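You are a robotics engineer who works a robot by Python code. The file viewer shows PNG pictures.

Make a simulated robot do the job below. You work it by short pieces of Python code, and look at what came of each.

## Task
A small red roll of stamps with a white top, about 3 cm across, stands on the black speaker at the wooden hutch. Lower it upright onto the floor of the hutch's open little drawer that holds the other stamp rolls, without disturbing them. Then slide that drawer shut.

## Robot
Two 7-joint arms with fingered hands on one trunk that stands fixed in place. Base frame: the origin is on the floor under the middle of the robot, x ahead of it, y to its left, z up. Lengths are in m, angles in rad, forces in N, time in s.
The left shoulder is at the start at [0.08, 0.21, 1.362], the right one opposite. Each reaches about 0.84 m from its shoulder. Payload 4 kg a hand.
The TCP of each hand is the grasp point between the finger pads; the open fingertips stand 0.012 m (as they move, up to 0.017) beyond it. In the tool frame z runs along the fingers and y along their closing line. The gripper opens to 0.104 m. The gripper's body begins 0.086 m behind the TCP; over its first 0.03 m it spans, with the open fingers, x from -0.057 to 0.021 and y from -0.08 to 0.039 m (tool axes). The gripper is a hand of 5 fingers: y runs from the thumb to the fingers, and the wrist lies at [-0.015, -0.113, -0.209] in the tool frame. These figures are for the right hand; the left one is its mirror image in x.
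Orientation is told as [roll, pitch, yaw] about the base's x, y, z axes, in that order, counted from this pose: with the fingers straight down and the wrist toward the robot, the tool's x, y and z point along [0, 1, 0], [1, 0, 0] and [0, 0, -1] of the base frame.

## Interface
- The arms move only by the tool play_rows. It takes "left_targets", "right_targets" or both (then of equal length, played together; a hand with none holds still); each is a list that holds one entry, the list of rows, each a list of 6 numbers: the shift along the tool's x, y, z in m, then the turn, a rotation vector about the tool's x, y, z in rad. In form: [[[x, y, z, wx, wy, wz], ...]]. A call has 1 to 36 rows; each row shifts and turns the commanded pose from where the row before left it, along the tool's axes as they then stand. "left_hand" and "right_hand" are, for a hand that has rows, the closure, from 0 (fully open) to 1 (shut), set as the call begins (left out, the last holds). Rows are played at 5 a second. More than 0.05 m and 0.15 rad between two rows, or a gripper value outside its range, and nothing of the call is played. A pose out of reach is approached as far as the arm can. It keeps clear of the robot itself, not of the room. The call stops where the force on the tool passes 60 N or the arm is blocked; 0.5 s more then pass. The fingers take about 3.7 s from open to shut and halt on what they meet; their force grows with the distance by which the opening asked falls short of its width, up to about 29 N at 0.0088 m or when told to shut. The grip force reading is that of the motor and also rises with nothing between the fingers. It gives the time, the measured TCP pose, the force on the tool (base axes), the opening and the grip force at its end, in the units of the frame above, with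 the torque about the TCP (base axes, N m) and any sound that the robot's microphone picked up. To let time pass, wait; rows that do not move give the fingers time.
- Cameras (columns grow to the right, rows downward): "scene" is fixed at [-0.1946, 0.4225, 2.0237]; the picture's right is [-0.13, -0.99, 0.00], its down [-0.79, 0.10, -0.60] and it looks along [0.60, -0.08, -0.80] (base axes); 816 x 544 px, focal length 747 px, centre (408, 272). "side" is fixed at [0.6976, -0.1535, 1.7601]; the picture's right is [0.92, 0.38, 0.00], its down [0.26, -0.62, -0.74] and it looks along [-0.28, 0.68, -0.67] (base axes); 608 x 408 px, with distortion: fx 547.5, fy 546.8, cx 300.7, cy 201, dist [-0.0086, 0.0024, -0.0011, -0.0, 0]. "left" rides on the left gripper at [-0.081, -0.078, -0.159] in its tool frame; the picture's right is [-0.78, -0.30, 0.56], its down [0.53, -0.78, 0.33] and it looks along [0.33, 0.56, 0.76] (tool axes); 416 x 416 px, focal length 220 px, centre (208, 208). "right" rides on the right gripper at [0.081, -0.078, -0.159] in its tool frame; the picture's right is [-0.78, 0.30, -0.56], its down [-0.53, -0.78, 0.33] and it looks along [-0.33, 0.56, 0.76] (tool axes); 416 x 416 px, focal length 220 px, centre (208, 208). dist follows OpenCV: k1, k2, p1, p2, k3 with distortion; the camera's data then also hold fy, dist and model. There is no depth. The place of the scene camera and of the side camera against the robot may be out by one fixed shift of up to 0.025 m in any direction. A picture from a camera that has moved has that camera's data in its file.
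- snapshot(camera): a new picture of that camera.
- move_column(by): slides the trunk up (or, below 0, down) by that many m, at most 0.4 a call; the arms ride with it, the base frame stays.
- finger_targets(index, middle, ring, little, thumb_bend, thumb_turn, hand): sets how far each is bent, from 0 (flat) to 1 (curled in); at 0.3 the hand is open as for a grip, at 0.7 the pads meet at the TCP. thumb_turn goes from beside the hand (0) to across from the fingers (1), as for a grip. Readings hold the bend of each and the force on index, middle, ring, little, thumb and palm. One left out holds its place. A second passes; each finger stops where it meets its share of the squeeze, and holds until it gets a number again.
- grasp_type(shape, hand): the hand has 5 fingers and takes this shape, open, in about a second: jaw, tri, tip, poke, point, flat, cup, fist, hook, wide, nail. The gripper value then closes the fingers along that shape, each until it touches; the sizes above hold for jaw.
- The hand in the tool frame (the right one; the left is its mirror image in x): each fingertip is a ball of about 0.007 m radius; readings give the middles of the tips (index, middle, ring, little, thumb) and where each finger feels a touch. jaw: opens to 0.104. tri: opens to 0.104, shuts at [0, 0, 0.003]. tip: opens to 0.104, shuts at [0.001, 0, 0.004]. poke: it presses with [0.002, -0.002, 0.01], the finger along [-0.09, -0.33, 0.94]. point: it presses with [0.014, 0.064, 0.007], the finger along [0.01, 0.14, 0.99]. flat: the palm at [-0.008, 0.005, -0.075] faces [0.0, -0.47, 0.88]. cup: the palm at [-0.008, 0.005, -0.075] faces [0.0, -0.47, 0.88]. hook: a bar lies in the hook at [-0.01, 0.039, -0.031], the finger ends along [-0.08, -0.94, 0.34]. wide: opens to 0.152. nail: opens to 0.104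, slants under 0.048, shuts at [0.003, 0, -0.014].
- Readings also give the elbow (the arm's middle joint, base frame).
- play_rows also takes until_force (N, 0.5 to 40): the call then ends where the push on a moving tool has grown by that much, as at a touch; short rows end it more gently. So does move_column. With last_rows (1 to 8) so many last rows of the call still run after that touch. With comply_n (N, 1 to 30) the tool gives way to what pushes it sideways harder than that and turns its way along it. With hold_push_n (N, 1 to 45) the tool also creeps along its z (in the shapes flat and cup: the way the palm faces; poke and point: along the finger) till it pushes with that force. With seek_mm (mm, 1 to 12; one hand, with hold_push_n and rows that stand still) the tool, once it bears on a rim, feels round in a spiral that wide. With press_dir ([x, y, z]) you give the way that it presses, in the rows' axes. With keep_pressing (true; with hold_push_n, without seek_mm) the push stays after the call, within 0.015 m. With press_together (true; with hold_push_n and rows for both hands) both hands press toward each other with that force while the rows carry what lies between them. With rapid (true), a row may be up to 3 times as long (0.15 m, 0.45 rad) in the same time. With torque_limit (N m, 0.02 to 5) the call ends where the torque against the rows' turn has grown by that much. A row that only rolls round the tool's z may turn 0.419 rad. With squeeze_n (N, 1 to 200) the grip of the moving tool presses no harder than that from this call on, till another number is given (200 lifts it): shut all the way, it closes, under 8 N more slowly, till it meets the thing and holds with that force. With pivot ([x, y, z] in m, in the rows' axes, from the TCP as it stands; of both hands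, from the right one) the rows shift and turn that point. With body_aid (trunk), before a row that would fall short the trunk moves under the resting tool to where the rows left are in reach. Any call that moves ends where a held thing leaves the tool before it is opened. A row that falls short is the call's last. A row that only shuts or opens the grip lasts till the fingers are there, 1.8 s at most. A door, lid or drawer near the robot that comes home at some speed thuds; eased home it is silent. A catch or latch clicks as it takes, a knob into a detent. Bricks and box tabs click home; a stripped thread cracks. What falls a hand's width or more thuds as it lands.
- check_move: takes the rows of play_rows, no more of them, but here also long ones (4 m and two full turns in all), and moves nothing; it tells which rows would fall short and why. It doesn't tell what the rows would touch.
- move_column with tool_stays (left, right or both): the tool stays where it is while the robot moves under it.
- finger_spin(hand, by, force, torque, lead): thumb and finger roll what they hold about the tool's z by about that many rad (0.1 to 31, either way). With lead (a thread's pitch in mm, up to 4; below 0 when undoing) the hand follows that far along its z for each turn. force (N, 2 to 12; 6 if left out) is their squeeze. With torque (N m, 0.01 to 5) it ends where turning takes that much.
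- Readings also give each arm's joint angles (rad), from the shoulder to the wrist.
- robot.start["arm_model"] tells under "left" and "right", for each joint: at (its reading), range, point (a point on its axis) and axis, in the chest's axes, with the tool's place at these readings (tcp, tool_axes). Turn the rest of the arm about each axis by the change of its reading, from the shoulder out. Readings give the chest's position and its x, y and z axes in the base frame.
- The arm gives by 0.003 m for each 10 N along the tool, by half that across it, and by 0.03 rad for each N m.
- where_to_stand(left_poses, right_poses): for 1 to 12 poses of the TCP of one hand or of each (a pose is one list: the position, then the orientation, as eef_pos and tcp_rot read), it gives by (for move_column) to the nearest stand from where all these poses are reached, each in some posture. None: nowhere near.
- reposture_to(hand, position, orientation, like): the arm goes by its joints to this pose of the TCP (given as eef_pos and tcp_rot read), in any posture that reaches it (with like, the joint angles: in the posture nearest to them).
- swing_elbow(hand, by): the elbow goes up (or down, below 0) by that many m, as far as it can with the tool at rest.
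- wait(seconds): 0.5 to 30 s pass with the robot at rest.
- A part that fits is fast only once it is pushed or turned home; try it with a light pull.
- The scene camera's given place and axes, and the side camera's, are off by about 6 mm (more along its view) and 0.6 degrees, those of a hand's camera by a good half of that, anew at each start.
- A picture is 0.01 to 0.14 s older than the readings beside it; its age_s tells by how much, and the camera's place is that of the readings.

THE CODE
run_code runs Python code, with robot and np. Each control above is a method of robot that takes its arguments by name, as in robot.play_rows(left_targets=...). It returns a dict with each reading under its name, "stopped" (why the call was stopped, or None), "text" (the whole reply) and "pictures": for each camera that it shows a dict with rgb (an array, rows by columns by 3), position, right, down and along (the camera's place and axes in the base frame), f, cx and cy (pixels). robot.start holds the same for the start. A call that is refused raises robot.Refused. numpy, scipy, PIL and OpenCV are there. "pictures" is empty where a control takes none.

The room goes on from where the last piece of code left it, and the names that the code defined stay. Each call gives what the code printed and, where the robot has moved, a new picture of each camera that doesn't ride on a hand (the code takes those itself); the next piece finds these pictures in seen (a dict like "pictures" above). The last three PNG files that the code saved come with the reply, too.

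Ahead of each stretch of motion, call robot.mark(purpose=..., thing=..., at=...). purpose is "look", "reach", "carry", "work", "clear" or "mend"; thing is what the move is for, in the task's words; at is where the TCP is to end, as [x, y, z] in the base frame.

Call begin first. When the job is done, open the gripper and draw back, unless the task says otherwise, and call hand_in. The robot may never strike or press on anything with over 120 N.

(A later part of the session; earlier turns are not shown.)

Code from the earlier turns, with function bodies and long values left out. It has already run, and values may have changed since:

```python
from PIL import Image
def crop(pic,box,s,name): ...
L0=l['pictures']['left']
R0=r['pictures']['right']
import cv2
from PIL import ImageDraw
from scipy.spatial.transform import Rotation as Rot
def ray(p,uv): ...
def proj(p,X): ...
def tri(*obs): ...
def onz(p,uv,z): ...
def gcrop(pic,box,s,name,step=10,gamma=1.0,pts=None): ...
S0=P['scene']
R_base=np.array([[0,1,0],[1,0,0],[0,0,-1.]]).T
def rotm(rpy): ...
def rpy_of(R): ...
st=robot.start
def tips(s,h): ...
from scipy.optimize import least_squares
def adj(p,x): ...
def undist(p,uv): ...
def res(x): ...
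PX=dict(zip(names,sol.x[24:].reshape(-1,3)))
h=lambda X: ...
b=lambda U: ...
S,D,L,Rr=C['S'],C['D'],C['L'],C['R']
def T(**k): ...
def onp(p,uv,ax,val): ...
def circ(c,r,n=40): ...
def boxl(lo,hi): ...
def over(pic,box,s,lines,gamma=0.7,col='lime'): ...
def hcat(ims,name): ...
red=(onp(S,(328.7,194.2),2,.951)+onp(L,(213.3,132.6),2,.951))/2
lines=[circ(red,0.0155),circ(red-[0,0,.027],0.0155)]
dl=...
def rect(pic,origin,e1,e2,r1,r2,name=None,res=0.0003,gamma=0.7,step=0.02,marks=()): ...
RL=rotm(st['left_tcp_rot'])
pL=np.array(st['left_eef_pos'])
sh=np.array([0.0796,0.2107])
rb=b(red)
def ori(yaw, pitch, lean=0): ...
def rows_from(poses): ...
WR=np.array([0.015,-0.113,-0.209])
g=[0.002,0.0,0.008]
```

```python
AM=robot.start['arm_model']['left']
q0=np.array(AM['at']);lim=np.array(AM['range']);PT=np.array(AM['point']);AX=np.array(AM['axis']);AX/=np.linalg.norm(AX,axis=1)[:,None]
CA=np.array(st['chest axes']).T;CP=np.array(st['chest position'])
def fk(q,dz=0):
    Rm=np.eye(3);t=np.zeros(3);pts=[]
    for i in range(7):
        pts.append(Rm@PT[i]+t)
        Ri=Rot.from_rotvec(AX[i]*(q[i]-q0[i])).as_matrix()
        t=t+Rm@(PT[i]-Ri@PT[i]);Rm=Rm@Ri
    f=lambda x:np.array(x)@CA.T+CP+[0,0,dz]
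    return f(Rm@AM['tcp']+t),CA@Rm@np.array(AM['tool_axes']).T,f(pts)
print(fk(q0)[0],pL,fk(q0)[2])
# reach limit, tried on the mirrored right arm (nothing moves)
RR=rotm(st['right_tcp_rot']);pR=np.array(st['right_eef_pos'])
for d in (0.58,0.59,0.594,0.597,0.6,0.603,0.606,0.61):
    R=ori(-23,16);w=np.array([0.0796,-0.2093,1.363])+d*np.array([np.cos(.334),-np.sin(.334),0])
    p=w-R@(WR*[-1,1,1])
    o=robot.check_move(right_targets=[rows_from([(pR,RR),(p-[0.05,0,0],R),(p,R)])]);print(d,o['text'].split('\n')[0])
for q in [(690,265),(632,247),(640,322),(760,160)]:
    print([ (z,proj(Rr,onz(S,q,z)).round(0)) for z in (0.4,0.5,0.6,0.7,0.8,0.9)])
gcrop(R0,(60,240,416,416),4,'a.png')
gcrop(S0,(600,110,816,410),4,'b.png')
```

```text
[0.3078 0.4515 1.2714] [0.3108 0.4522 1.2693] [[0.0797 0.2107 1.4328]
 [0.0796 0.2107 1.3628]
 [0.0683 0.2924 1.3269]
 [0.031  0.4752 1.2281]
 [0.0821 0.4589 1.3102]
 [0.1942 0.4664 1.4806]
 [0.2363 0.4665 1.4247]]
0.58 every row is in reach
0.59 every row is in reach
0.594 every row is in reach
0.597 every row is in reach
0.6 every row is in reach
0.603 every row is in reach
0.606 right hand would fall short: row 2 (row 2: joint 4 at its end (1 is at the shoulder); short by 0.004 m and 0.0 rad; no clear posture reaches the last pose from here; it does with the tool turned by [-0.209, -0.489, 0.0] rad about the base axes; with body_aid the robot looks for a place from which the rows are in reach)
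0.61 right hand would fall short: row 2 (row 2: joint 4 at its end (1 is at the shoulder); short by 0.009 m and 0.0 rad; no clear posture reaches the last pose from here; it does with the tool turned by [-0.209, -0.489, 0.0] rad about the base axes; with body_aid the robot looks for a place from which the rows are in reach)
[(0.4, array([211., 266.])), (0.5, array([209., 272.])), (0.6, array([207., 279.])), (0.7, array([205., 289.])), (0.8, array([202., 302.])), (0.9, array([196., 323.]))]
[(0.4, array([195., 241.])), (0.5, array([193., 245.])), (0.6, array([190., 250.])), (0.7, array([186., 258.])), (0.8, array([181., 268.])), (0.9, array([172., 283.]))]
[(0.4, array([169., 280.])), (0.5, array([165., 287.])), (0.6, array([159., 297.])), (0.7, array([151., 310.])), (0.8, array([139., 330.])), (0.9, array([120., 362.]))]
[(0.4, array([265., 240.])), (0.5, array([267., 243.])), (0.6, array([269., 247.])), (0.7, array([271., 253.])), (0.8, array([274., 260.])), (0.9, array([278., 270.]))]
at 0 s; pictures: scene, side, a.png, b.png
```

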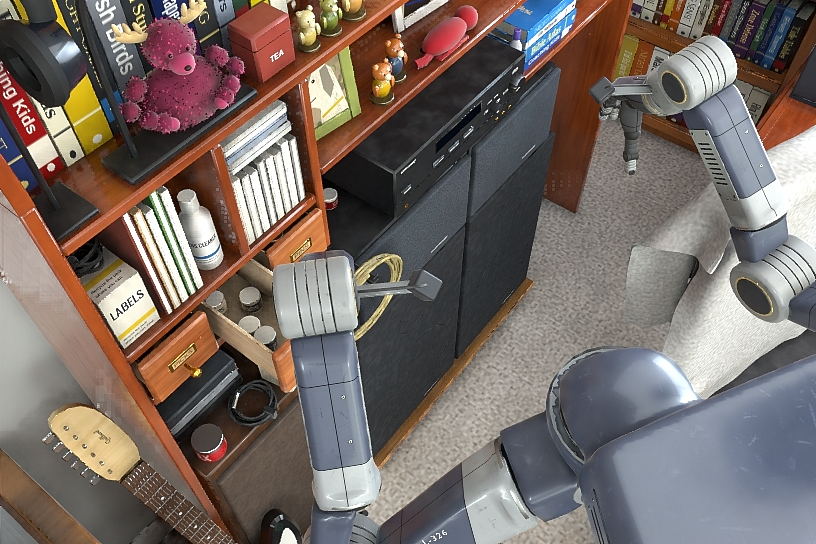

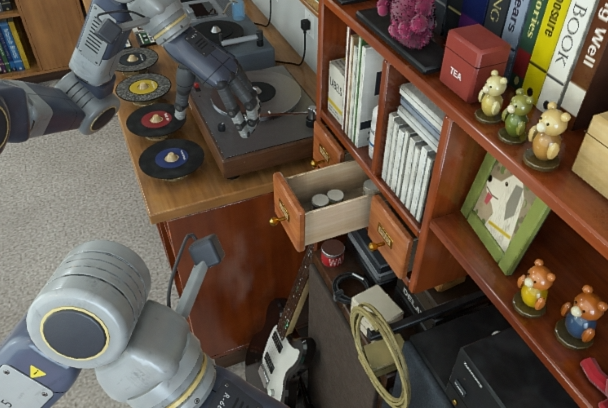

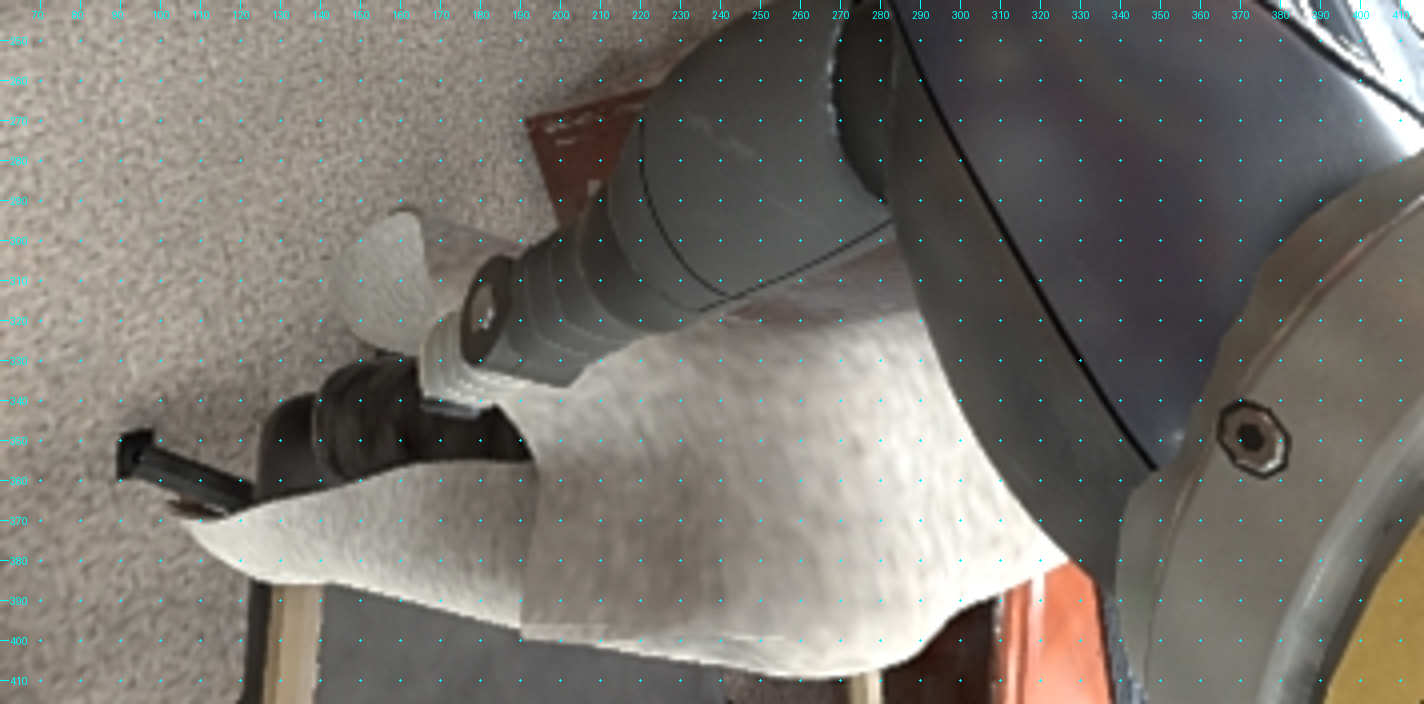

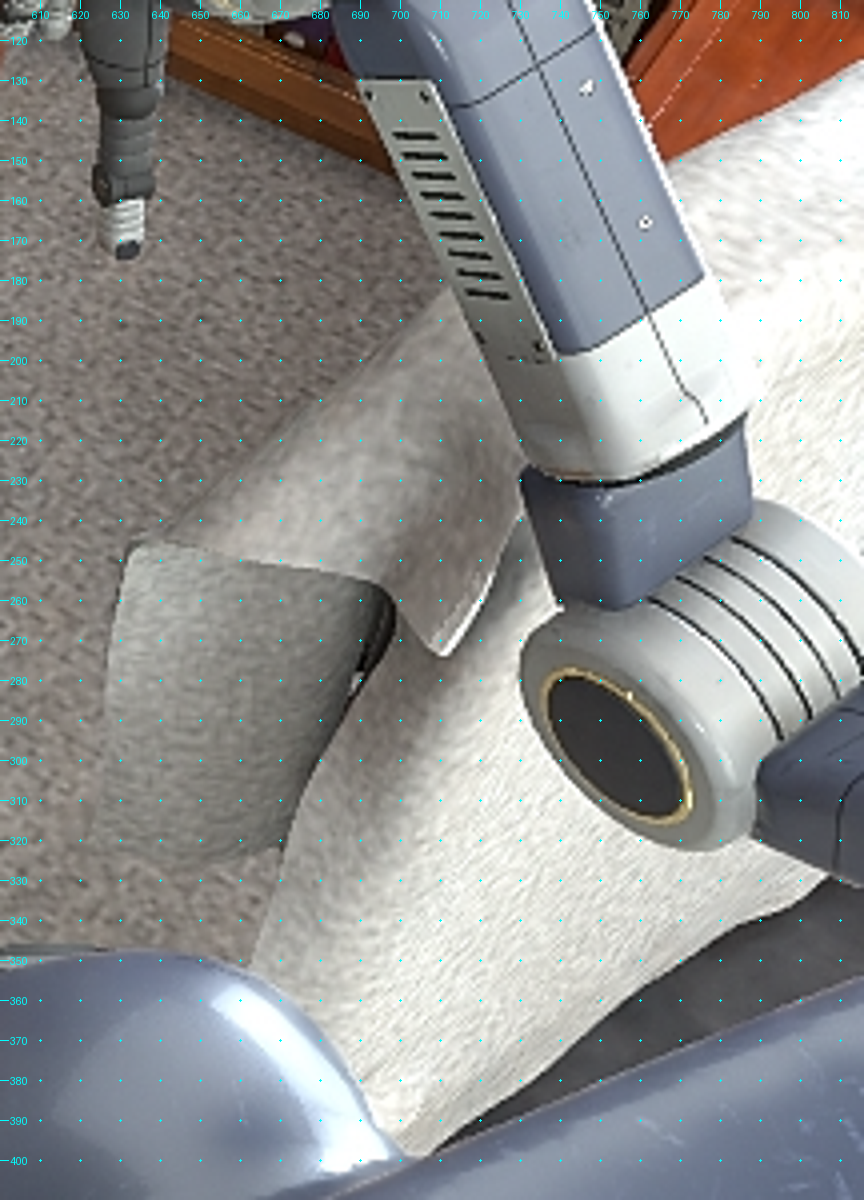

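```python
cols=['red','lime','cyan','yellow','magenta','orange','blue','white']
qs=[(633,246),(711,274),(697,260),(622,322),(807,329),(705,400),(765,150),(816,125)]
im=Image.fromarray(R0['rgb']).resize((1248,1248),Image.BICUBIC);d=ImageDraw.Draw(im)
for q,c in zip(qs,cols):
    for z in np.arange(0.2,1.3,0.1):
        X=onz(S,q,z)
        if (X-Rr['position'])@Rr['along']<0.02: continue
        u,v=proj(Rr,X)*3;d.ellipse([u-3,v-3,u+3,v+3],fill=c);d.text((u+4,v),'%.1f'%z,fill=c)
    print(q,c,[onz(S,q,z).round(2) for z in (0.6,0.8,0.9,1.0,1.1)])
im.crop((0,500,1248,1248)).save('a.png')
ims=[]
for z in (0.85,1.0):
    for p in (S,Rr):
        ims.append(rect(p,np.array([0,0,z]),np.array([0,-1,0]),np.array([-1,0,0]),(-0.2,0.6),(-0.9,0.0),res=0.0015,gamma=1,step=0.1))
hcat(ims[:2],'b.png');hcat(ims[2:],'c.png')
```

```text
(633, 246) red [array([ 0.88, -0.25,  0.6 ]), array([ 0.73, -0.15,  0.8 ]), array([ 0.66, -0.1 ,  0.9 ]), array([ 0.58, -0.05,  1.  ]), array([ 0.5 , -0.01,  1.1 ])]
(711, 274) lime [array([ 0.78, -0.4 ,  0.6 ]), array([ 0.64, -0.28,  0.8 ]), array([ 0.57, -0.22,  0.9 ]), array([ 0.5 , -0.17,  1.  ]), array([ 0.44, -0.11,  1.1 ])]
(697, 260) cyan [array([ 0.82, -0.38,  0.6 ]), array([ 0.68, -0.27,  0.8 ]), array([ 0.61, -0.21,  0.9 ]), array([ 0.54, -0.15,  1.  ]), array([ 0.47, -0.09,  1.1 ])]
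(622, 322) yellow [array([ 0.67, -0.15,  0.6 ]), array([ 0.55, -0.07,  0.8 ]), array([ 0.49, -0.03,  0.9 ]), array([0.43, 0.01, 1.  ]), array([0.37, 0.05, 1.1 ])]
(807, 329) magenta [array([ 0.6 , -0.56,  0.6 ]), array([ 0.49, -0.42,  0.8 ]), array([ 0.44, -0.35,  0.9 ]), array([ 0.38, -0.28,  1.  ]), array([ 0.32, -0.21,  1.1 ])]
(705, 400) orange [array([ 0.46, -0.27,  0.6 ]), array([ 0.37, -0.17,  0.8 ]), array([ 0.32, -0.12,  0.9 ]), array([ 0.28, -0.07,  1.  ]), array([ 0.23, -0.02,  1.1 ])]
(765, 150) blue [array([ 1.16, -0.7 ,  0.6 ]), array([ 0.97, -0.54,  0.8 ]), array([ 0.88, -0.46,  0.9 ]), array([ 0.78, -0.38,  1.  ]), array([ 0.68, -0.3 ,  1.1 ])]
(816, 125) white [array([ 1.24, -0.88,  0.6 ]), array([ 1.04, -0.69,  0.8 ]), array([ 0.94, -0.6 ,  0.9 ]), array([ 0.84, -0.51,  1.  ]), array([ 0.73, -0.41,  1.1 ])]
at 0 s; pictures: a.png, b.png, c.png
```

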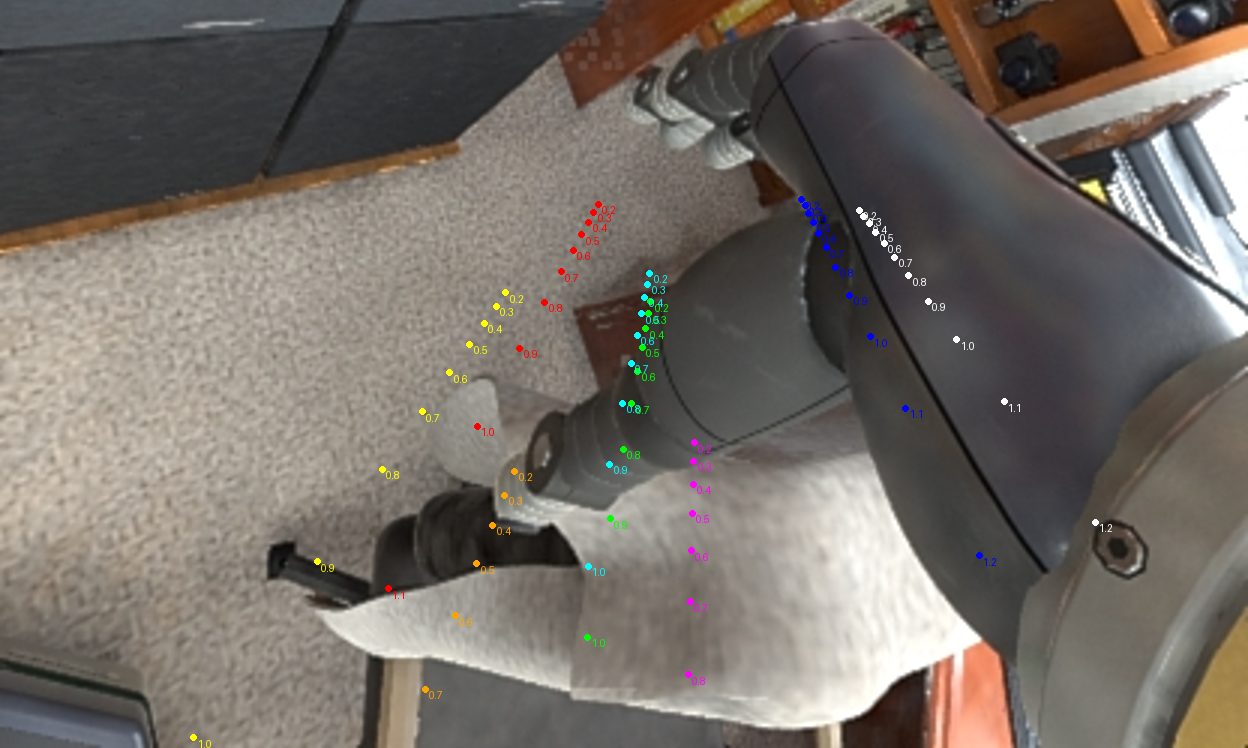

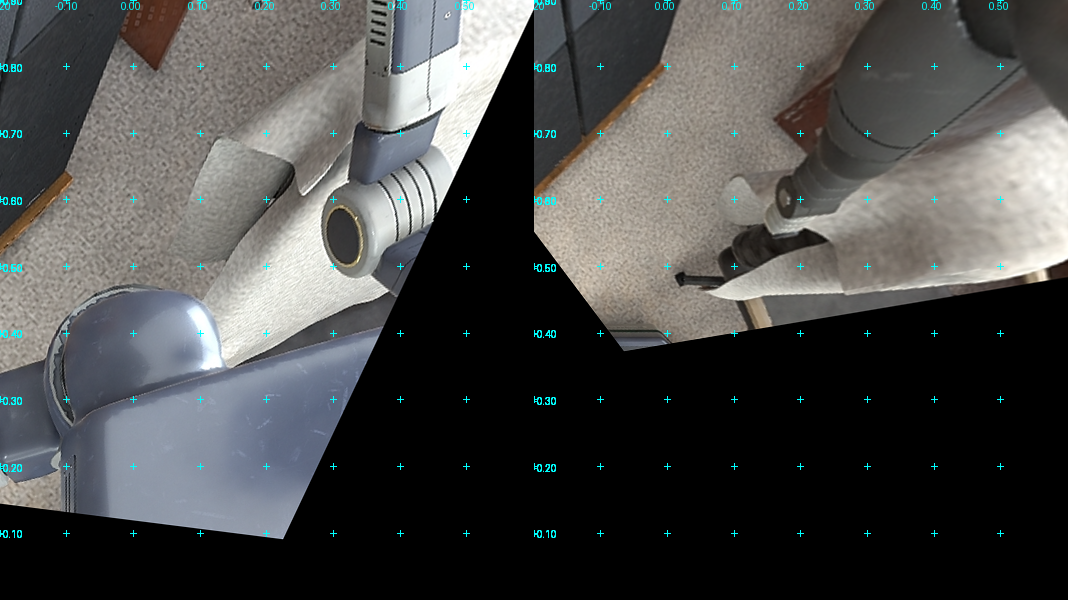

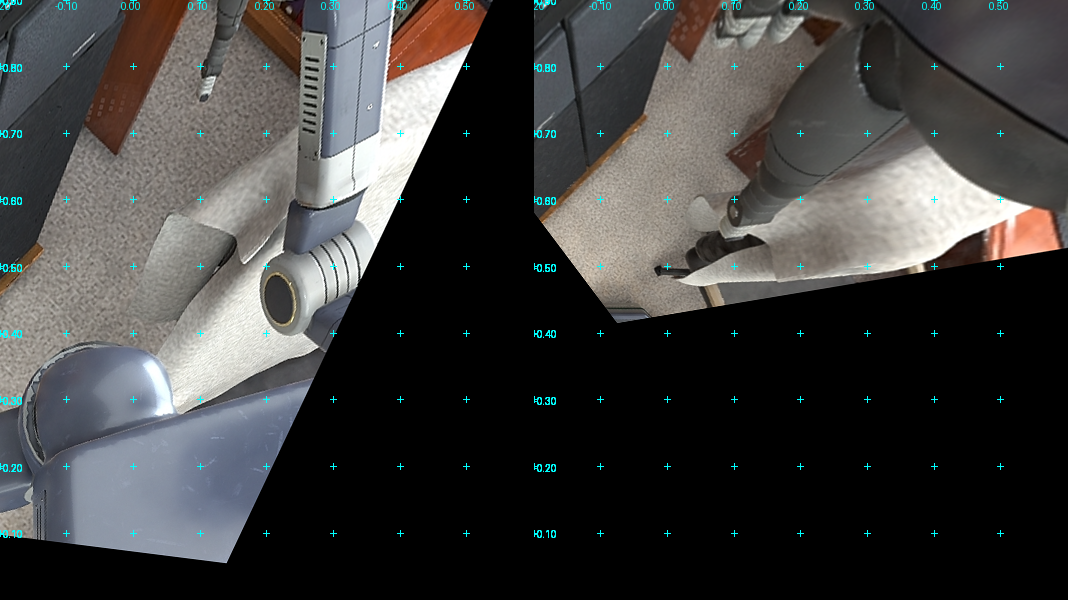

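```python
from scipy.interpolate import CubicSpline,PchipInterpolator
def path(keys,step=0.03,astep=0.09,ease=True,n=None):
    # keys: rows of (x,y,z,yaw,pitch,lean); smooth curve, eased at both ends
    K=np.array(keys,float)
    seg=np.maximum(np.linalg.norm(np.diff(K[:,:3],axis=0),axis=1)/step,np.radians(np.linalg.norm(np.diff(K[:,3:],axis=0),axis=1))/astep)
    s=np.r_[0,np.cumsum(seg)];f=PchipInterpolator(s,K)
    n=n or int(np.ceil(s[-1]*(1.25 if ease else 1)))+1
    w=np.ones(n)
    if ease and n>4: w[0]=w[-1]=0.35;w[1]=w[-2]=0.7
    t=np.r_[0,np.cumsum(w)]/w.sum()*s[-1]
    return f(t)
def poses(Ks,g=np.zeros(3)):
    out=[]
    for k in Ks:
        R=ori(*k[3:]);out.append((k[:3]-R@g,R))
    return out
def key_of(s,g=np.zeros(3)):
    r=np.degrees(s['left_tcp_rot']);return np.r_[np.array(s['left_eef_pos'])+rotm(s['left_tcp_rot'])@g,r[2],-r[1],-r[0]]
k0=key_of(st)
az=np.radians(19.1);dirv=np.array([np.cos(az),np.sin(az),0]);shz=np.r_[sh,0]
Rg=ori(23,16,4);pg=rb-[0,0,0.011]-Rg@[0.002,0.016,0.006]
for r_,z_ in [(0.46,1.12),(0.44,1.10),(0.44,1.06),(0.42,1.08),(0.40,1.10),(0.40,1.06),(0.44,1.02)]:
    W=shz+r_*dirv+[0,0,z_]
    Ks=path([k0,np.r_[b([0.02,0.55,1.19]),12,8,2],np.r_[W,23,16,4]])
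    ps=poses(Ks)
    o1=robot.check_move(left_targets=[rows_from(ps)])
    o=robot.check_move(left_targets=[rows_from(ps+[ps[-1]]*3+[(W+[0,0,0.25],Rg),(pg+[0,0,0.25],Rg)])])
    print(r_,z_,h(W),len(ps),o1['text'].split('\n')[0],'||',o['text'].split('\n')[0])
```

```text
0.46 1.12 [0.1082 0.6191 1.12  ] 14 every row is in reach || left hand would fall short: row 17, 18 (row 17: joint 1, 2 at its end (1 is at the shoulder); short by 0.149 m and 0.0 rad; another posture of the arm reaches the last pose; with body_aid the robot looks for a place from which the rows are in reach)
0.44 1.1 [0.0995 0.6011 1.1   ] 14 every row is in reach || left hand would fall short: row 17, 18 (row 17: joint 1, 2 at its end (1 is at the shoulder); short by 0.113 m and 0.0 rad; another posture of the arm reaches the last pose; with body_aid the robot looks for a place from which the rows are in reach)
0.44 1.06 [0.0995 0.6011 1.06  ] 15 every row is in reach || left hand would fall short: row 18, 19 (row 18: joint 1, 2 at its end (1 is at the shoulder); short by 0.071 m and 0.0 rad; another posture of the arm reaches the last pose; with body_aid the robot looks for a place from which the rows are in reach)
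0.42 1.08 [0.0908 0.5831 1.08  ] 14 every row is in reach || left hand would fall short: row 17, 18 (row 17: joint 1, 2 at its end (1 is at the shoulder); short by 0.076 m and 0.0 rad; another posture of the arm reaches the last pose; with body_aid the robot looks for a place from which the rows are in reach)
0.4 1.1 [0.082  0.5651 1.1   ] 13 every row is in reach || left hand would fall short: row 16, 17 (row 16: joint 1, 2 at its end (1 is at the shoulder); short by 0.089 m and 0.0 rad; another posture of the arm reaches the last pose; with body_aid the robot looks for a place from which the rows are in reach)
0.4 1.06 [0.082  0.5651 1.06  ] 15 every row is in reach || left hand would fall short: row 18, 19 (row 18: joint 1, 2 at its end (1 is at the shoulder); short by 0.048 m and 0.0 rad; another posture of the arm reaches the last pose; with body_aid the robot looks for a place from which the rows are in reach)
0.44 1.02 [0.0995 0.6011 1.02  ] 17 every row is in reach || left hand would fall short: row 20, 21 (row 20: joint 1, 2 at its end (1 is at the shoulder); short by 0.032 m and 0.0 rad; another posture of the arm reaches the last pose; with body_aid the robot looks for a place from which the rows are in reach)
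at 0 s; pictures: scene, side
```

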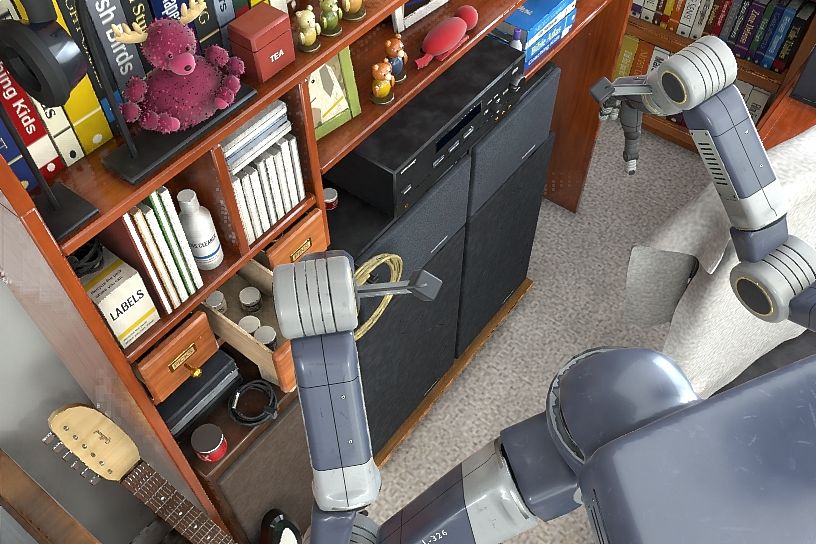

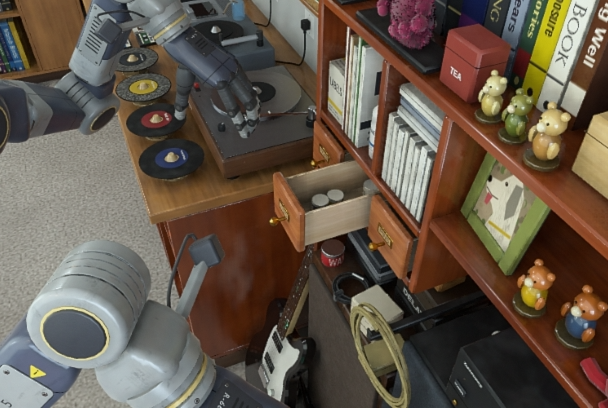

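```python
def ik(p,R,qi,dz=0,wq=None):
    wq=np.ones(7)*1e-3 if wq is None else wq
    def r(q):
        P_,R_,_=fk(q,dz);return np.r_[P_-p,0.3*Rot.from_matrix(R_@R.T).as_rotvec(),wq*(q-qi)]
    s=least_squares(r,np.clip(qi,lim[:,0]+.01,lim[:,1]-.01),bounds=(lim[:,0],lim[:,1]))
    return s.x,np.linalg.norm(s.fun[:6])
def segd(p,a,b_):
    t=np.clip((p-a)@(b_-a)/((b_-a)@(b_-a)),0,1);return np.linalg.norm(p-a-t*(b_-a))
for r_,z_,pit in [(0.48,1.12,20),(0.44,1.10,20),(0.44,1.06,20),(0.44,1.1,30),(0.40,1.10,20),(0.40,1.06,20)]:
    W=shz+r_*dirv+[0,0,z_];Rw=ori(23,pit,4)
    for q1 in (-0.6,0,0.33,0.7,1.1,1.5):
        wq=np.ones(7)*1e-4;wq[0]=0.1
        q,e=ik(W,Rw,np.array([q1,0.2,0.33-q1,2.1,0,-1.3,0]),wq=wq)
        ts=np.linspace(0,1,21);Pp=np.array([fk(q0+(q-q0)*t)[0] for t in ts])
        print(r_,z_,pit,q.round(2),round(e,4),'elbow',fk(q)[2][3].round(2),'dev',round(max(segd(p,pL,W) for p in Pp),3),'sink',round(z_-Pp[:,2].min(),3),'mid',h(Pp[[5,10,15]]).round(2).tolist())
```

```text
0.48 1.12 20 [-0.6   0.84  1.39  1.91 -0.21 -1.19 -0.72] 0.0 elbow [0.25 0.07 1.16] dev 0.216 sink 0.141 mid [[-0.12, 0.55, 1.11], [-0.06, 0.53, 1.0], [0.05, 0.55, 0.99]]
0.48 1.12 20 [ 0.    0.37  0.47  1.91 -0.   -1.26 -0.11] 0.0 elbow [0.17 0.2  1.08] dev 0.267 sink 0.165 mid [[-0.14, 0.51, 1.09], [-0.07, 0.47, 0.97], [0.05, 0.51, 0.97]]
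0.48 1.12 20 [ 0.33  0.34  0.07  1.91  0.04 -1.25  0.01] 0.0 elbow [0.16 0.24 1.07] dev 0.294 sink 0.177 mid [[-0.15, 0.49, 1.07], [-0.06, 0.44, 0.95], [0.07, 0.5, 0.97]]
0.48 1.12 20 [ 0.7   0.35 -0.37  1.91  0.09 -1.24  0.14] 0.0 elbow [0.14 0.27 1.07] dev 0.316 sink 0.182 mid [[-0.15, 0.47, 1.05], [-0.04, 0.4, 0.94], [0.1, 0.49, 0.98]]
0.48 1.12 20 [ 1.1   0.47 -0.87  1.91  0.16 -1.22  0.35] 0.0 elbow [0.12 0.33 1.09] dev 0.325 sink 0.174 mid [[-0.14, 0.44, 1.03], [0.02, 0.38, 0.95], [0.15, 0.5, 1.02]]
0.48 1.12 20 [ 1.43  1.06 -1.57  1.92  0.33 -1.05  1.01] 0.0039 elbow [0.1  0.47 1.22] dev 0.285 sink 0.128 mid [[-0.06, 0.41, 1.01], [0.18, 0.41, 1.05], [0.26, 0.53, 1.2]]
0.44 1.1 20 [-0.6   0.35  1.16  2.03 -0.01 -1.21 -0.3 ] 0.0 elbow [0.15 0.14 1.08] dev 0.178 sink 0.097 mid [[-0.12, 0.54, 1.13], [-0.07, 0.53, 1.03], [0.02, 0.54, 1.01]]
0.44 1.1 20 [ 0.    0.18  0.44  2.03  0.04 -1.21 -0.05] 0.0 elbow [0.12 0.2  1.06] dev 0.238 sink 0.134 mid [[-0.14, 0.51, 1.1], [-0.09, 0.47, 0.98], [0.02, 0.5, 0.98]]
0.44 1.1 20 [ 0.33  0.17  0.08  2.03  0.06 -1.21  0.01] 0.0 elbow [0.11 0.22 1.06] dev 0.268 sink 0.149 mid [[-0.15, 0.5, 1.08], [-0.09, 0.44, 0.96], [0.04, 0.48, 0.97]]
0.44 1.1 20 [ 0.7   0.18 -0.33  2.03  0.07 -1.2   0.08] 0.0 elbow [0.1  0.24 1.06] dev 0.294 sink 0.16 mid [[-0.16, 0.47, 1.06], [-0.07, 0.4, 0.95], [0.06, 0.47, 0.97]]
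0.44 1.1 20 [ 1.1   0.23 -0.78  2.03  0.09 -1.19  0.18] 0.0 elbow [0.09 0.26 1.07] dev 0.315 sink 0.163 mid [[-0.16, 0.45, 1.04], [-0.04, 0.37, 0.94], [0.1, 0.46, 0.99]]
0.44 1.1 20 [ 1.5   0.47 -1.33  2.03  0.15 -1.16  0.47] 0.0 elbow [0.07 0.34 1.09] dev 0.306 sink 0.146 mid [[-0.14, 0.42, 1.02], [0.05, 0.37, 0.96], [0.16, 0.5, 1.06]]
0.44 1.06 20 [-0.6   0.15  1.08  1.97  0.05 -1.06 -0.14] 0.0 elbow [0.1  0.18 1.06] dev 0.164 sink 0.069 mid [[-0.12, 0.55, 1.14], [-0.09, 0.54, 1.03], [-0.0, 0.55, 0.99]]
0.44 1.06 20 [ 0.    0.08  0.42  1.97  0.06 -1.05 -0.03] 0.0 elbow [0.09 0.2  1.06] dev 0.227 sink 0.109 mid [[-0.15, 0.53, 1.1], [-0.11, 0.48, 0.98], [0.0, 0.51, 0.96]]
0.44 1.06 20 [ 0.33  0.08  0.07  1.97  0.06 -1.05  0.01] 0.0 elbow [0.08 0.21 1.06] dev 0.258 sink 0.127 mid [[-0.16, 0.51, 1.08], [-0.1, 0.45, 0.96], [0.02, 0.48, 0.94]]
0.44 1.06 20 [ 0.7   0.08 -0.31  1.97  0.07 -1.05  0.04] 0.0 elbow [0.08 0.22 1.06] dev 0.288 sink 0.14 mid [[-0.17, 0.48, 1.06], [-0.09, 0.41, 0.93], [0.04, 0.46, 0.94]]
0.44 1.06 20 [ 1.1   0.1  -0.74  1.97  0.07 -1.04  0.09] 0.0 elbow [0.07 0.23 1.06] dev 0.314 sink 0.147 mid [[-0.18, 0.46, 1.04], [-0.07, 0.37, 0.92], [0.08, 0.46, 0.95]]
0.44 1.06 20 [ 1.5   0.19 -1.21  1.97  0.08 -1.04  0.21] 0.0 elbow [0.06 0.26 1.07] dev 0.325 sink 0.143 mid [[-0.17, 0.43, 1.02], [-0.02, 0.35, 0.92], [0.12, 0.47, 0.98]]
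0.44 1.1 30 [-0.6   0.02  1.01  2.06  0.07 -0.9  -0.02] 0.0 elbow [0.07 0.2  1.06] dev 0.161 sink 0.08 mid [[-0.12, 0.56, 1.14], [-0.08, 0.56, 1.05], [0.0, 0.56, 1.02]]
0.44 1.1 30 [ 0.    0.01  0.4   2.06  0.07 -0.9  -0.01] 0.0 elbow [0.06 0.2  1.06] dev 0.226 sink 0.127 mid [[-0.14, 0.53, 1.11], [-0.1, 0.5, 0.99], [0.0, 0.52, 0.98]]
0.44 1.1 30 [ 0.33  0.01  0.07  2.06  0.07 -0.9  -0.  ] 0.0 elbow [0.06 0.2  1.06] dev 0.259 sink 0.148 mid [[-0.16, 0.51, 1.09], [-0.11, 0.47, 0.97], [0.02, 0.5, 0.97]]
0.44 1.1 30 [ 0.7   0.01 -0.3   2.06  0.07 -0.9   0.  ] 0.0 elbow [0.06 0.2  1.06] dev 0.292 sink 0.166 mid [[-0.17, 0.49, 1.07], [-0.1, 0.43, 0.95], [0.04, 0.48, 0.96]]
0.44 1.1 30 [ 1.1   0.01 -0.7   2.06  0.07 -0.9   0.01] 0.0 elbow [0.06 0.21 1.06] dev 0.322 sink 0.178 mid [[-0.18, 0.47, 1.05], [-0.08, 0.39, 0.93], [0.06, 0.47, 0.96]]
0.44 1.1 30 [ 1.5   0.02 -1.11  2.06  0.07 -0.9   0.02] 0.0 elbow [0.06 0.21 1.06] dev 0.348 sink 0.185 mid [[-0.19, 0.44, 1.03], [-0.05, 0.35, 0.92], [0.09, 0.46, 0.97]]
0.4 1.1 20 [-0.6   0.08  1.04  2.17  0.06 -1.22 -0.06] 0.0 elbow [0.08 0.19 1.06] dev 0.155 sink 0.076 mid [[-0.12, 0.54, 1.14], [-0.08, 0.52, 1.05], [-0.0, 0.53, 1.03]]
0.4 1.1 20 [ 0.    0.04  0.42  2.17  0.07 -1.21 -0.01] 0.0 elbow [0.07 0.2  1.06] dev 0.217 sink 0.117 mid [[-0.15, 0.51, 1.11], [-0.1, 0.47, 1.0], [0.0, 0.48, 0.99]]
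0.4 1.1 20 [ 0.33  0.04  0.08  2.17  0.07 -1.21  0.01] 0.0 elbow [0.07 0.21 1.06] dev 0.247 sink 0.135 mid [[-0.16, 0.5, 1.09], [-0.1, 0.43, 0.98], [0.01, 0.46, 0.98]]
0.4 1.1 20 [ 0.7   0.04 -0.29  2.17  0.07 -1.21  0.02] 0.0 elbow [0.07 0.21 1.06] dev 0.276 sink 0.15 mid [[-0.17, 0.47, 1.07], [-0.09, 0.4, 0.96], [0.03, 0.44, 0.98]]
0.4 1.1 20 [ 1.1   0.05 -0.7   2.17  0.07 -1.21  0.05] 0.0 elbow [0.07 0.22 1.06] dev 0.304 sink 0.159 mid [[-0.18, 0.45, 1.05], [-0.07, 0.36, 0.94], [0.06, 0.43, 0.98]]
0.4 1.1 20 [ 1.5   0.09 -1.13  2.17  0.08 -1.21  0.09] 0.0 elbow [0.06 0.23 1.06] dev 0.322 sink 0.162 mid [[-0.18, 0.42, 1.03], [-0.04, 0.33, 0.94], [0.1, 0.44, 1.0]]
0.4 1.06 20 [-0.6  -0.11  0.96  2.09  0.07 -1.03  0.11] 0.0 elbow [0.03 0.22 1.07] dev 0.145 sink 0.051 mid [[-0.12, 0.55, 1.15], [-0.1, 0.54, 1.05], [-0.02, 0.54, 1.01]]
0.4 1.06 20 [-0.   -0.07  0.4   2.09  0.07 -1.04  0.03] 0.0 elbow [0.04 0.2  1.06] dev 0.207 sink 0.094 mid [[-0.15, 0.52, 1.11], [-0.12, 0.48, 0.99], [-0.02, 0.49, 0.97]]
0.4 1.06 20 [ 0.33 -0.06  0.08  2.09  0.08 -1.04  0.  ] 0.0 elbow [0.04 0.2  1.06] dev 0.238 sink 0.113 mid [[-0.16, 0.51, 1.09], [-0.12, 0.45, 0.97], [-0.01, 0.47, 0.96]]
0.4 1.06 20 [ 0.7  -0.06 -0.28  2.09  0.08 -1.04 -0.02] 0.0 elbow [0.05 0.19 1.06] dev 0.27 sink 0.129 mid [[-0.18, 0.49, 1.07], [-0.12, 0.41, 0.95], [0.01, 0.44, 0.95]]
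0.4 1.06 20 [ 1.1  -0.08 -0.66  2.09  0.08 -1.04 -0.06] 0.0 elbow [0.05 0.18 1.06] dev 0.303 sink 0.142 mid [[-0.19, 0.46, 1.06], [-0.1, 0.36, 0.93], [0.04, 0.42, 0.94]]
0.4 1.06 20 [ 1.5  -0.12 -1.02  2.09  0.08 -1.05 -0.13] 0.0 elbow [0.06 0.16 1.07] dev 0.336 sink 0.15 mid [[-0.2, 0.43, 1.04], [-0.09, 0.32, 0.92], [0.07, 0.41, 0.94]]
at 0 s; pictures: none, as the robot has not moved
```

```python
BOX={'speaker':((0.17,0.765,0.3),(1.0,1.1,0.926)),'receiver':((0.287,0.768,0.926),(0.73,1.1,1.059)),
'shelf':((0.135,0.80,1.153),(1.0,1.1,1.172)),'unit':((-0.30,0.80,1.108),(0.139,1.1,1.36)),'unitlow':((-0.012,0.80,0.99),(0.139,1.1,1.108)),
'top':((-0.3,0.78,1.335),(1.3,1.1,1.7)),'bears':((0.15,0.805,1.17),(0.9,1.0,1.33)),
'drR':((-0.007,0.784,1.012),(0.113,0.80,1.107)),'drL':((-0.26,0.784,1.012),(-0.14,0.80,1.107)),
'knobR':((0.045,0.751,1.039),(0.061,0.785,1.055)),'knobL':((-0.209,0.751,1.039),(-0.193,0.785,1.055)),
'knob':((-0.082,0.613,1.038),(-0.066,0.647,1.054)),'front':((-0.133,0.647,1.012),(-0.014,0.659,1.107)),
'wallR':((-0.025,0.659,1.015),(-0.019,0.87,1.097)),'wallL':((-0.128,0.659,1.015),(-0.122,0.87,1.097)),'floor':((-0.128,0.659,1.015),(-0.019,0.87,1.022)),
'cable':((0.04,0.685,0.85),(0.25,0.735,1.02)),'hook':((0.14,0.70,0.92),(0.165,1.0,0.95))}
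ROLLS={n:h(PX[n])[:2] for n in ('A','B','C','Dr')}
def chain(pts,n=6):
    pts=np.array(pts,float);return np.vstack([np.linspace(a,c,n) for a,c in zip(pts[:-1],pts[1:])])
BODY={'palm':np.vstack([chain([(x,0.024,-0.068,0.014),(0.015+(x-0.017)*0.5,-0.045,-0.122,0.022)],8) for x in (-0.010,0.004,0.017,0.03,0.044)]),
'wrist':chain([(0.015,-0.06,-0.139,0.033),(0.015,-0.113,-0.209,0.05)]),
'cam':chain([(-0.085,-0.085,-0.168,0.025),(-0.06,-0.08,-0.165,0.01),(0,-0.075,-0.16,0.01)])}
MCP=np.array([(-0.012,0.028,-0.06),(0.009,0.03,-0.06),(0.03,0.028,-0.062),(0.048,0.024,-0.066)])
def handmodel(tp):
    tp=np.array(tp);M=dict(BODY)
    M['thumb']=chain([np.r_[tp[4],0.0075],np.r_[tp[4]*0.45+np.array([0,-0.03,-0.085])*0.55+[0,-0.004,0],0.0125],(0,-0.03,-0.085,0.016)])
    for i,n in enumerate(('index','middle','ring','little')):
        M[n]=chain([np.r_[tp[i],0.007],np.r_[(tp[i]+MCP[i])/2+[0,0.006,0],0.009],np.r_[MCP[i],0.011]])
    return M
def dists(Sp,box=None):
    U=h(Sp[:,:3]);out={}
    for n,(lo,hi) in (box or BOX).items():
        q=np.maximum(np.array(lo)-U,U-np.array(hi));d=np.linalg.norm(np.maximum(q,0),axis=1)+np.minimum(q.max(1),0)
        out[n]=(d-Sp[:,3]).min()
    for n,c in ROLLS.items():
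        q=np.c_[np.linalg.norm(U[:,:2]-c,axis=1)-0.016,np.abs(U[:,2]-1.035)-0.0128]
        out[n]=(np.linalg.norm(np.maximum(q,0),axis=1)+np.minimum(q.max(1),0)-Sp[:,3]).min()
    return out
def clear(p,R,M,k=4,box=None):
    o=[]
    for pn,Sp in M.items():
        for n,d in dists(np.c_[Sp[:,:3]@R.T+p,Sp[:,3]],box).items(): o.append((round(float(d)*1000),pn+'-'+n))
    return sorted(o)[:k]
def show(o):
    print('stopped',o['stopped'],'t',o['time_s'])
    print('hutch',h(o['left_eef_pos']),'key',key_of(o)[3:].round(1))
    print('\n'.join(l for l in o['text'].split('\n') if not l.startswith('right_')))
M0=handmodel(st['left_fingertips'])
W=shz+0.42*dirv+[0,0,1.10]
ps=poses(path([k0,np.r_[b([0.015,0.55,1.19]),12,11,2],np.r_[W,23,22,4]]))
for p,R in ps[::2]: print(h(p),clear(p,R,M0,2))
assert min(clear(p,R,M0,1)[0][0] for p,R in ps)>40
robot.mark(purpose='reach',thing='red roll of stamps',at=[float(x) for x in pg])
o=robot.play_rows(left_targets=[rows_from(ps)]);show(o)
L1=o['pictures']['left'];Image.fromarray(L1['rgb']).resize((1040,1040),Image.BICUBIC).save('a.png')
```

```text
[-0.1     0.5395  1.2693] [(161, 'middle-front'), (162, 'ring-front')]
[-0.0751  0.5391  1.2558] [(150, 'middle-front'), (150, 'ring-front')]
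[-0.0307  0.5412  1.2273] [(126, 'middle-front'), (126, 'ring-front')]
[0.0088 0.5482 1.1957] [(102, 'ring-front'), (107, 'middle-front')]
[0.0437 0.5597 1.1608] [(88, 'ring-front'), (91, 'little-front')]
[0.0757 0.5739 1.1218] [(79, 'little-front'), (87, 'ring-front')]
[0.0908 0.5831 1.1   ] [(77, 'little-front'), (84, 'palm-front')]
stopped None t 3.4
hutch [0.0894 0.5822 1.0998] key [23.1 21.7  4. ]
time_s: 3.4
left_eef_pos: [0.4749, 0.3484, 1.0998]
left_tcp_rot: [-0.069, -0.379, 0.403]
left_wrist_force: [0.4, -0.2, -0.8]
left_torque: [-0.01, -0.01, 0.01]
left_finger_gap: 0.1035
left_finger_force: 0.0
left_shape: jaw
left_bend: [0.3, 0.3, 0.3, 0.3, 0.3, 0.97]
left_finger forces: [0.0, 0.0, 0.0, 0.0, 0.1, 0.0]
left_fingertips: [[-0.0059, 0.0579, 0.0026], [0.0111, 0.0587, 0.0045], [0.0282, 0.0601, -0.0004], [0.0435, 0.0571, -0.0193], [0.0, -0.0587, 0.0015]]
left_joint angles: [-1.44, -0.354, 1.669, 2.128, 0.105, -1.138, 0.386]
left_elbow: [0.046, 0.3105, 1.0797]
left joints allow a turn about the tool's z of: [2.094, -0.524]
trunk travel left (down, up): [-0.737, 0.103]
chest position: [0.0029, 0.0024, 1.3628]
chest axes: [[1.0, 0.0, -0.0024], [0.0, 1.0, -0.001], [0.0024, 0.001, 1.0]]
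Traceback (most recent call last):
  File "code15", line 48, in <module>
    L1=o['pictures']['left'];Image.fromarray(L1['rgb']).resize((1040,1040),Image.BICUBIC).save('a.png')
       ~~~~~~~~~~~~~^^^^^^^^
KeyError: 'left'
at 3 s; pictures: scene, side
```

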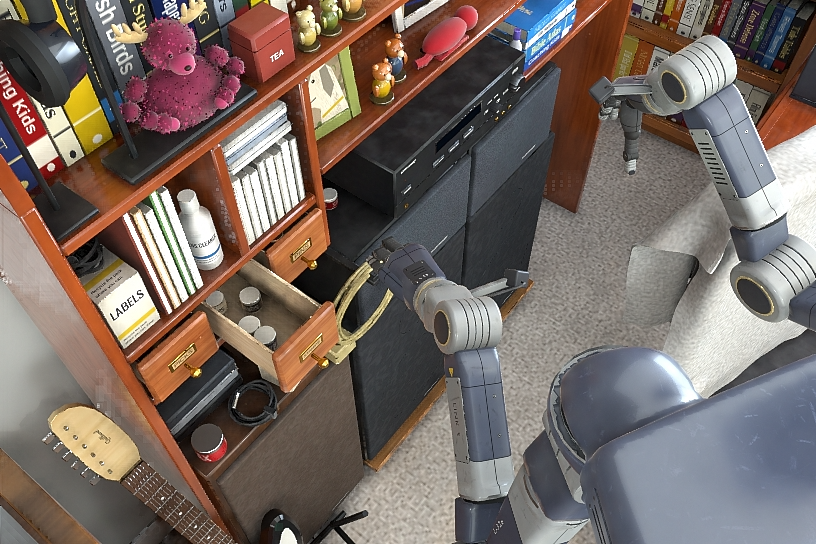

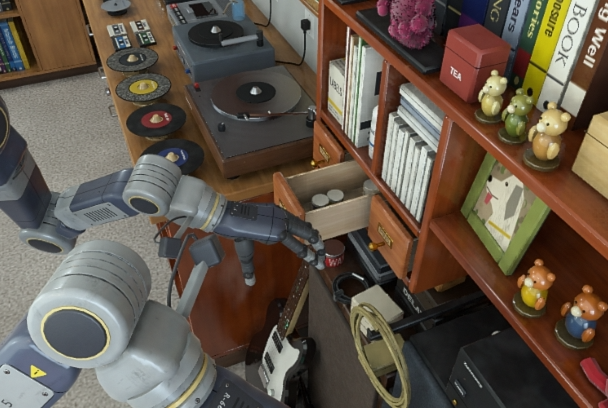

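```python
o1=o;S1=seen['scene'];D1=seen['side']
def snap(c='left'): return robot.snapshot(camera=c)['pictures'][c]
L1=snap();Image.fromarray(L1['rgb']).resize((1040,1040),Image.BICUBIC).save('a.png')
gcrop(S1,(190,180,430,400),5,'b.png',gamma=0.8)
qa=np.array(o1['left_joint angles']);pa=np.array(o1['left_eef_pos'])
for r_,z_,pit in [(0.45,1.10,22),(0.47,1.10,22),(0.49,1.10,22),(0.51,1.10,22)]:
    W2=shz+r_*dirv+[0,0,z_];Rw=ori(23,pit,4)
    for q1 in (-0.3,0,0.33,0.6):
        wq=np.ones(7)*1e-4;wq[0]=0.1
        q,e=ik(W2,Rw,np.array([q1,0.2,0.33-q1,2.1,0,-1.3,0]),wq=wq)
        ts=np.linspace(0,1,21);F=[fk(qa+(q-qa)*t) for t in ts];Pp=np.array([f[0] for f in F])
        print(r_,q.round(2),'dev',round(max(segd(p,pa,W2) for p in Pp),3),'sink',round(z_-Pp[:,2].min(),3),'mid',h(Pp[[5,10,15]]).round(2).tolist(),min(clear(f[0],f[1],M0,1) for f in F))
```

```text
0.45 [-0.3   0.22  0.78  2.01  0.03 -1.15 -0.14] dev 0.059 sink 0.054 mid [[0.08, 0.56, 1.06], [0.09, 0.56, 1.05], [0.1, 0.57, 1.06]] [(59, 'little-front')]
0.45 [ 0.    0.18  0.44  2.01  0.04 -1.15 -0.06] dev 0.07 sink 0.061 mid [[0.08, 0.56, 1.05], [0.09, 0.55, 1.04], [0.11, 0.57, 1.06]] [(60, 'little-front')]
0.45 [ 0.33  0.17  0.07  2.01  0.06 -1.14  0.01] dev 0.081 sink 0.068 mid [[0.08, 0.55, 1.05], [0.1, 0.54, 1.03], [0.11, 0.56, 1.06]] [(60, 'little-front')]
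0.45 [ 0.6   0.17 -0.22  2.01  0.06 -1.14  0.06] dev 0.088 sink 0.072 mid [[0.08, 0.54, 1.04], [0.1, 0.53, 1.03], [0.12, 0.56, 1.06]] [(61, 'little-front')]
0.47 [-0.3   0.31  0.81  1.94  0.01 -1.14 -0.19] dev 0.066 sink 0.062 mid [[0.08, 0.56, 1.05], [0.09, 0.56, 1.04], [0.11, 0.58, 1.05]] [(54, 'ring-cable')]
0.47 [ 0.    0.25  0.45  1.94  0.03 -1.14 -0.08] dev 0.076 sink 0.069 mid [[0.08, 0.56, 1.05], [0.1, 0.55, 1.03], [0.12, 0.58, 1.05]] [(55, 'ring-cable')]
0.47 [ 0.33  0.23  0.07  1.94  0.05 -1.13  0.01] dev 0.086 sink 0.074 mid [[0.08, 0.55, 1.04], [0.1, 0.54, 1.03], [0.12, 0.57, 1.05]] [(58, 'ring-cable')]
0.47 [ 0.6   0.23 -0.23  1.94  0.06 -1.13  0.08] dev 0.093 sink 0.077 mid [[0.08, 0.54, 1.03], [0.11, 0.54, 1.03], [0.13, 0.57, 1.06]] [(62, 'little-front')]
0.49 [-0.3   0.39  0.84  1.86 -0.01 -1.12 -0.25] dev 0.073 sink 0.07 mid [[0.08, 0.56, 1.05], [0.1, 0.56, 1.03], [0.12, 0.59, 1.05]] [(43, 'ring-cable')]
0.49 [ 0.    0.31  0.46  1.86  0.02 -1.12 -0.1 ] dev 0.082 sink 0.076 mid [[0.08, 0.56, 1.04], [0.1, 0.55, 1.02], [0.13, 0.59, 1.05]] [(44, 'ring-cable')]
0.49 [ 0.33  0.29  0.07  1.86  0.05 -1.12  0.01] dev 0.092 sink 0.081 mid [[0.09, 0.55, 1.03], [0.11, 0.54, 1.02], [0.14, 0.58, 1.05]] [(49, 'ring-cable')]
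0.49 [ 0.6   0.29 -0.25  1.86  0.07 -1.12  0.09] dev 0.099 sink 0.082 mid [[0.09, 0.54, 1.03], [0.13, 0.54, 1.02], [0.15, 0.58, 1.06]] [(55, 'ring-cable')]
0.51 [-0.3   0.48  0.88  1.79 -0.04 -1.1  -0.31] dev 0.081 sink 0.079 mid [[0.08, 0.57, 1.04], [0.1, 0.57, 1.02], [0.13, 0.6, 1.04]] [(31, 'ring-cable')]
0.51 [ 0.    0.38  0.47  1.79  0.01 -1.1  -0.13] dev 0.09 sink 0.084 mid [[0.08, 0.56, 1.04], [0.11, 0.56, 1.02], [0.14, 0.6, 1.04]] [(34, 'ring-cable')]
0.51 [ 0.33  0.34  0.07  1.79  0.04 -1.1   0.01] dev 0.099 sink 0.087 mid [[0.09, 0.55, 1.03], [0.12, 0.55, 1.01], [0.15, 0.59, 1.05]] [(39, 'ring-cable')]
0.51 [ 0.6   0.35 -0.26  1.79  0.07 -1.1   0.11] dev 0.106 sink 0.088 mid [[0.1, 0.54, 1.02], [0.14, 0.54, 1.02], [0.16, 0.59, 1.06]] [(48, 'ring-cable')]
at 3 s; pictures: a.png, b.png
```

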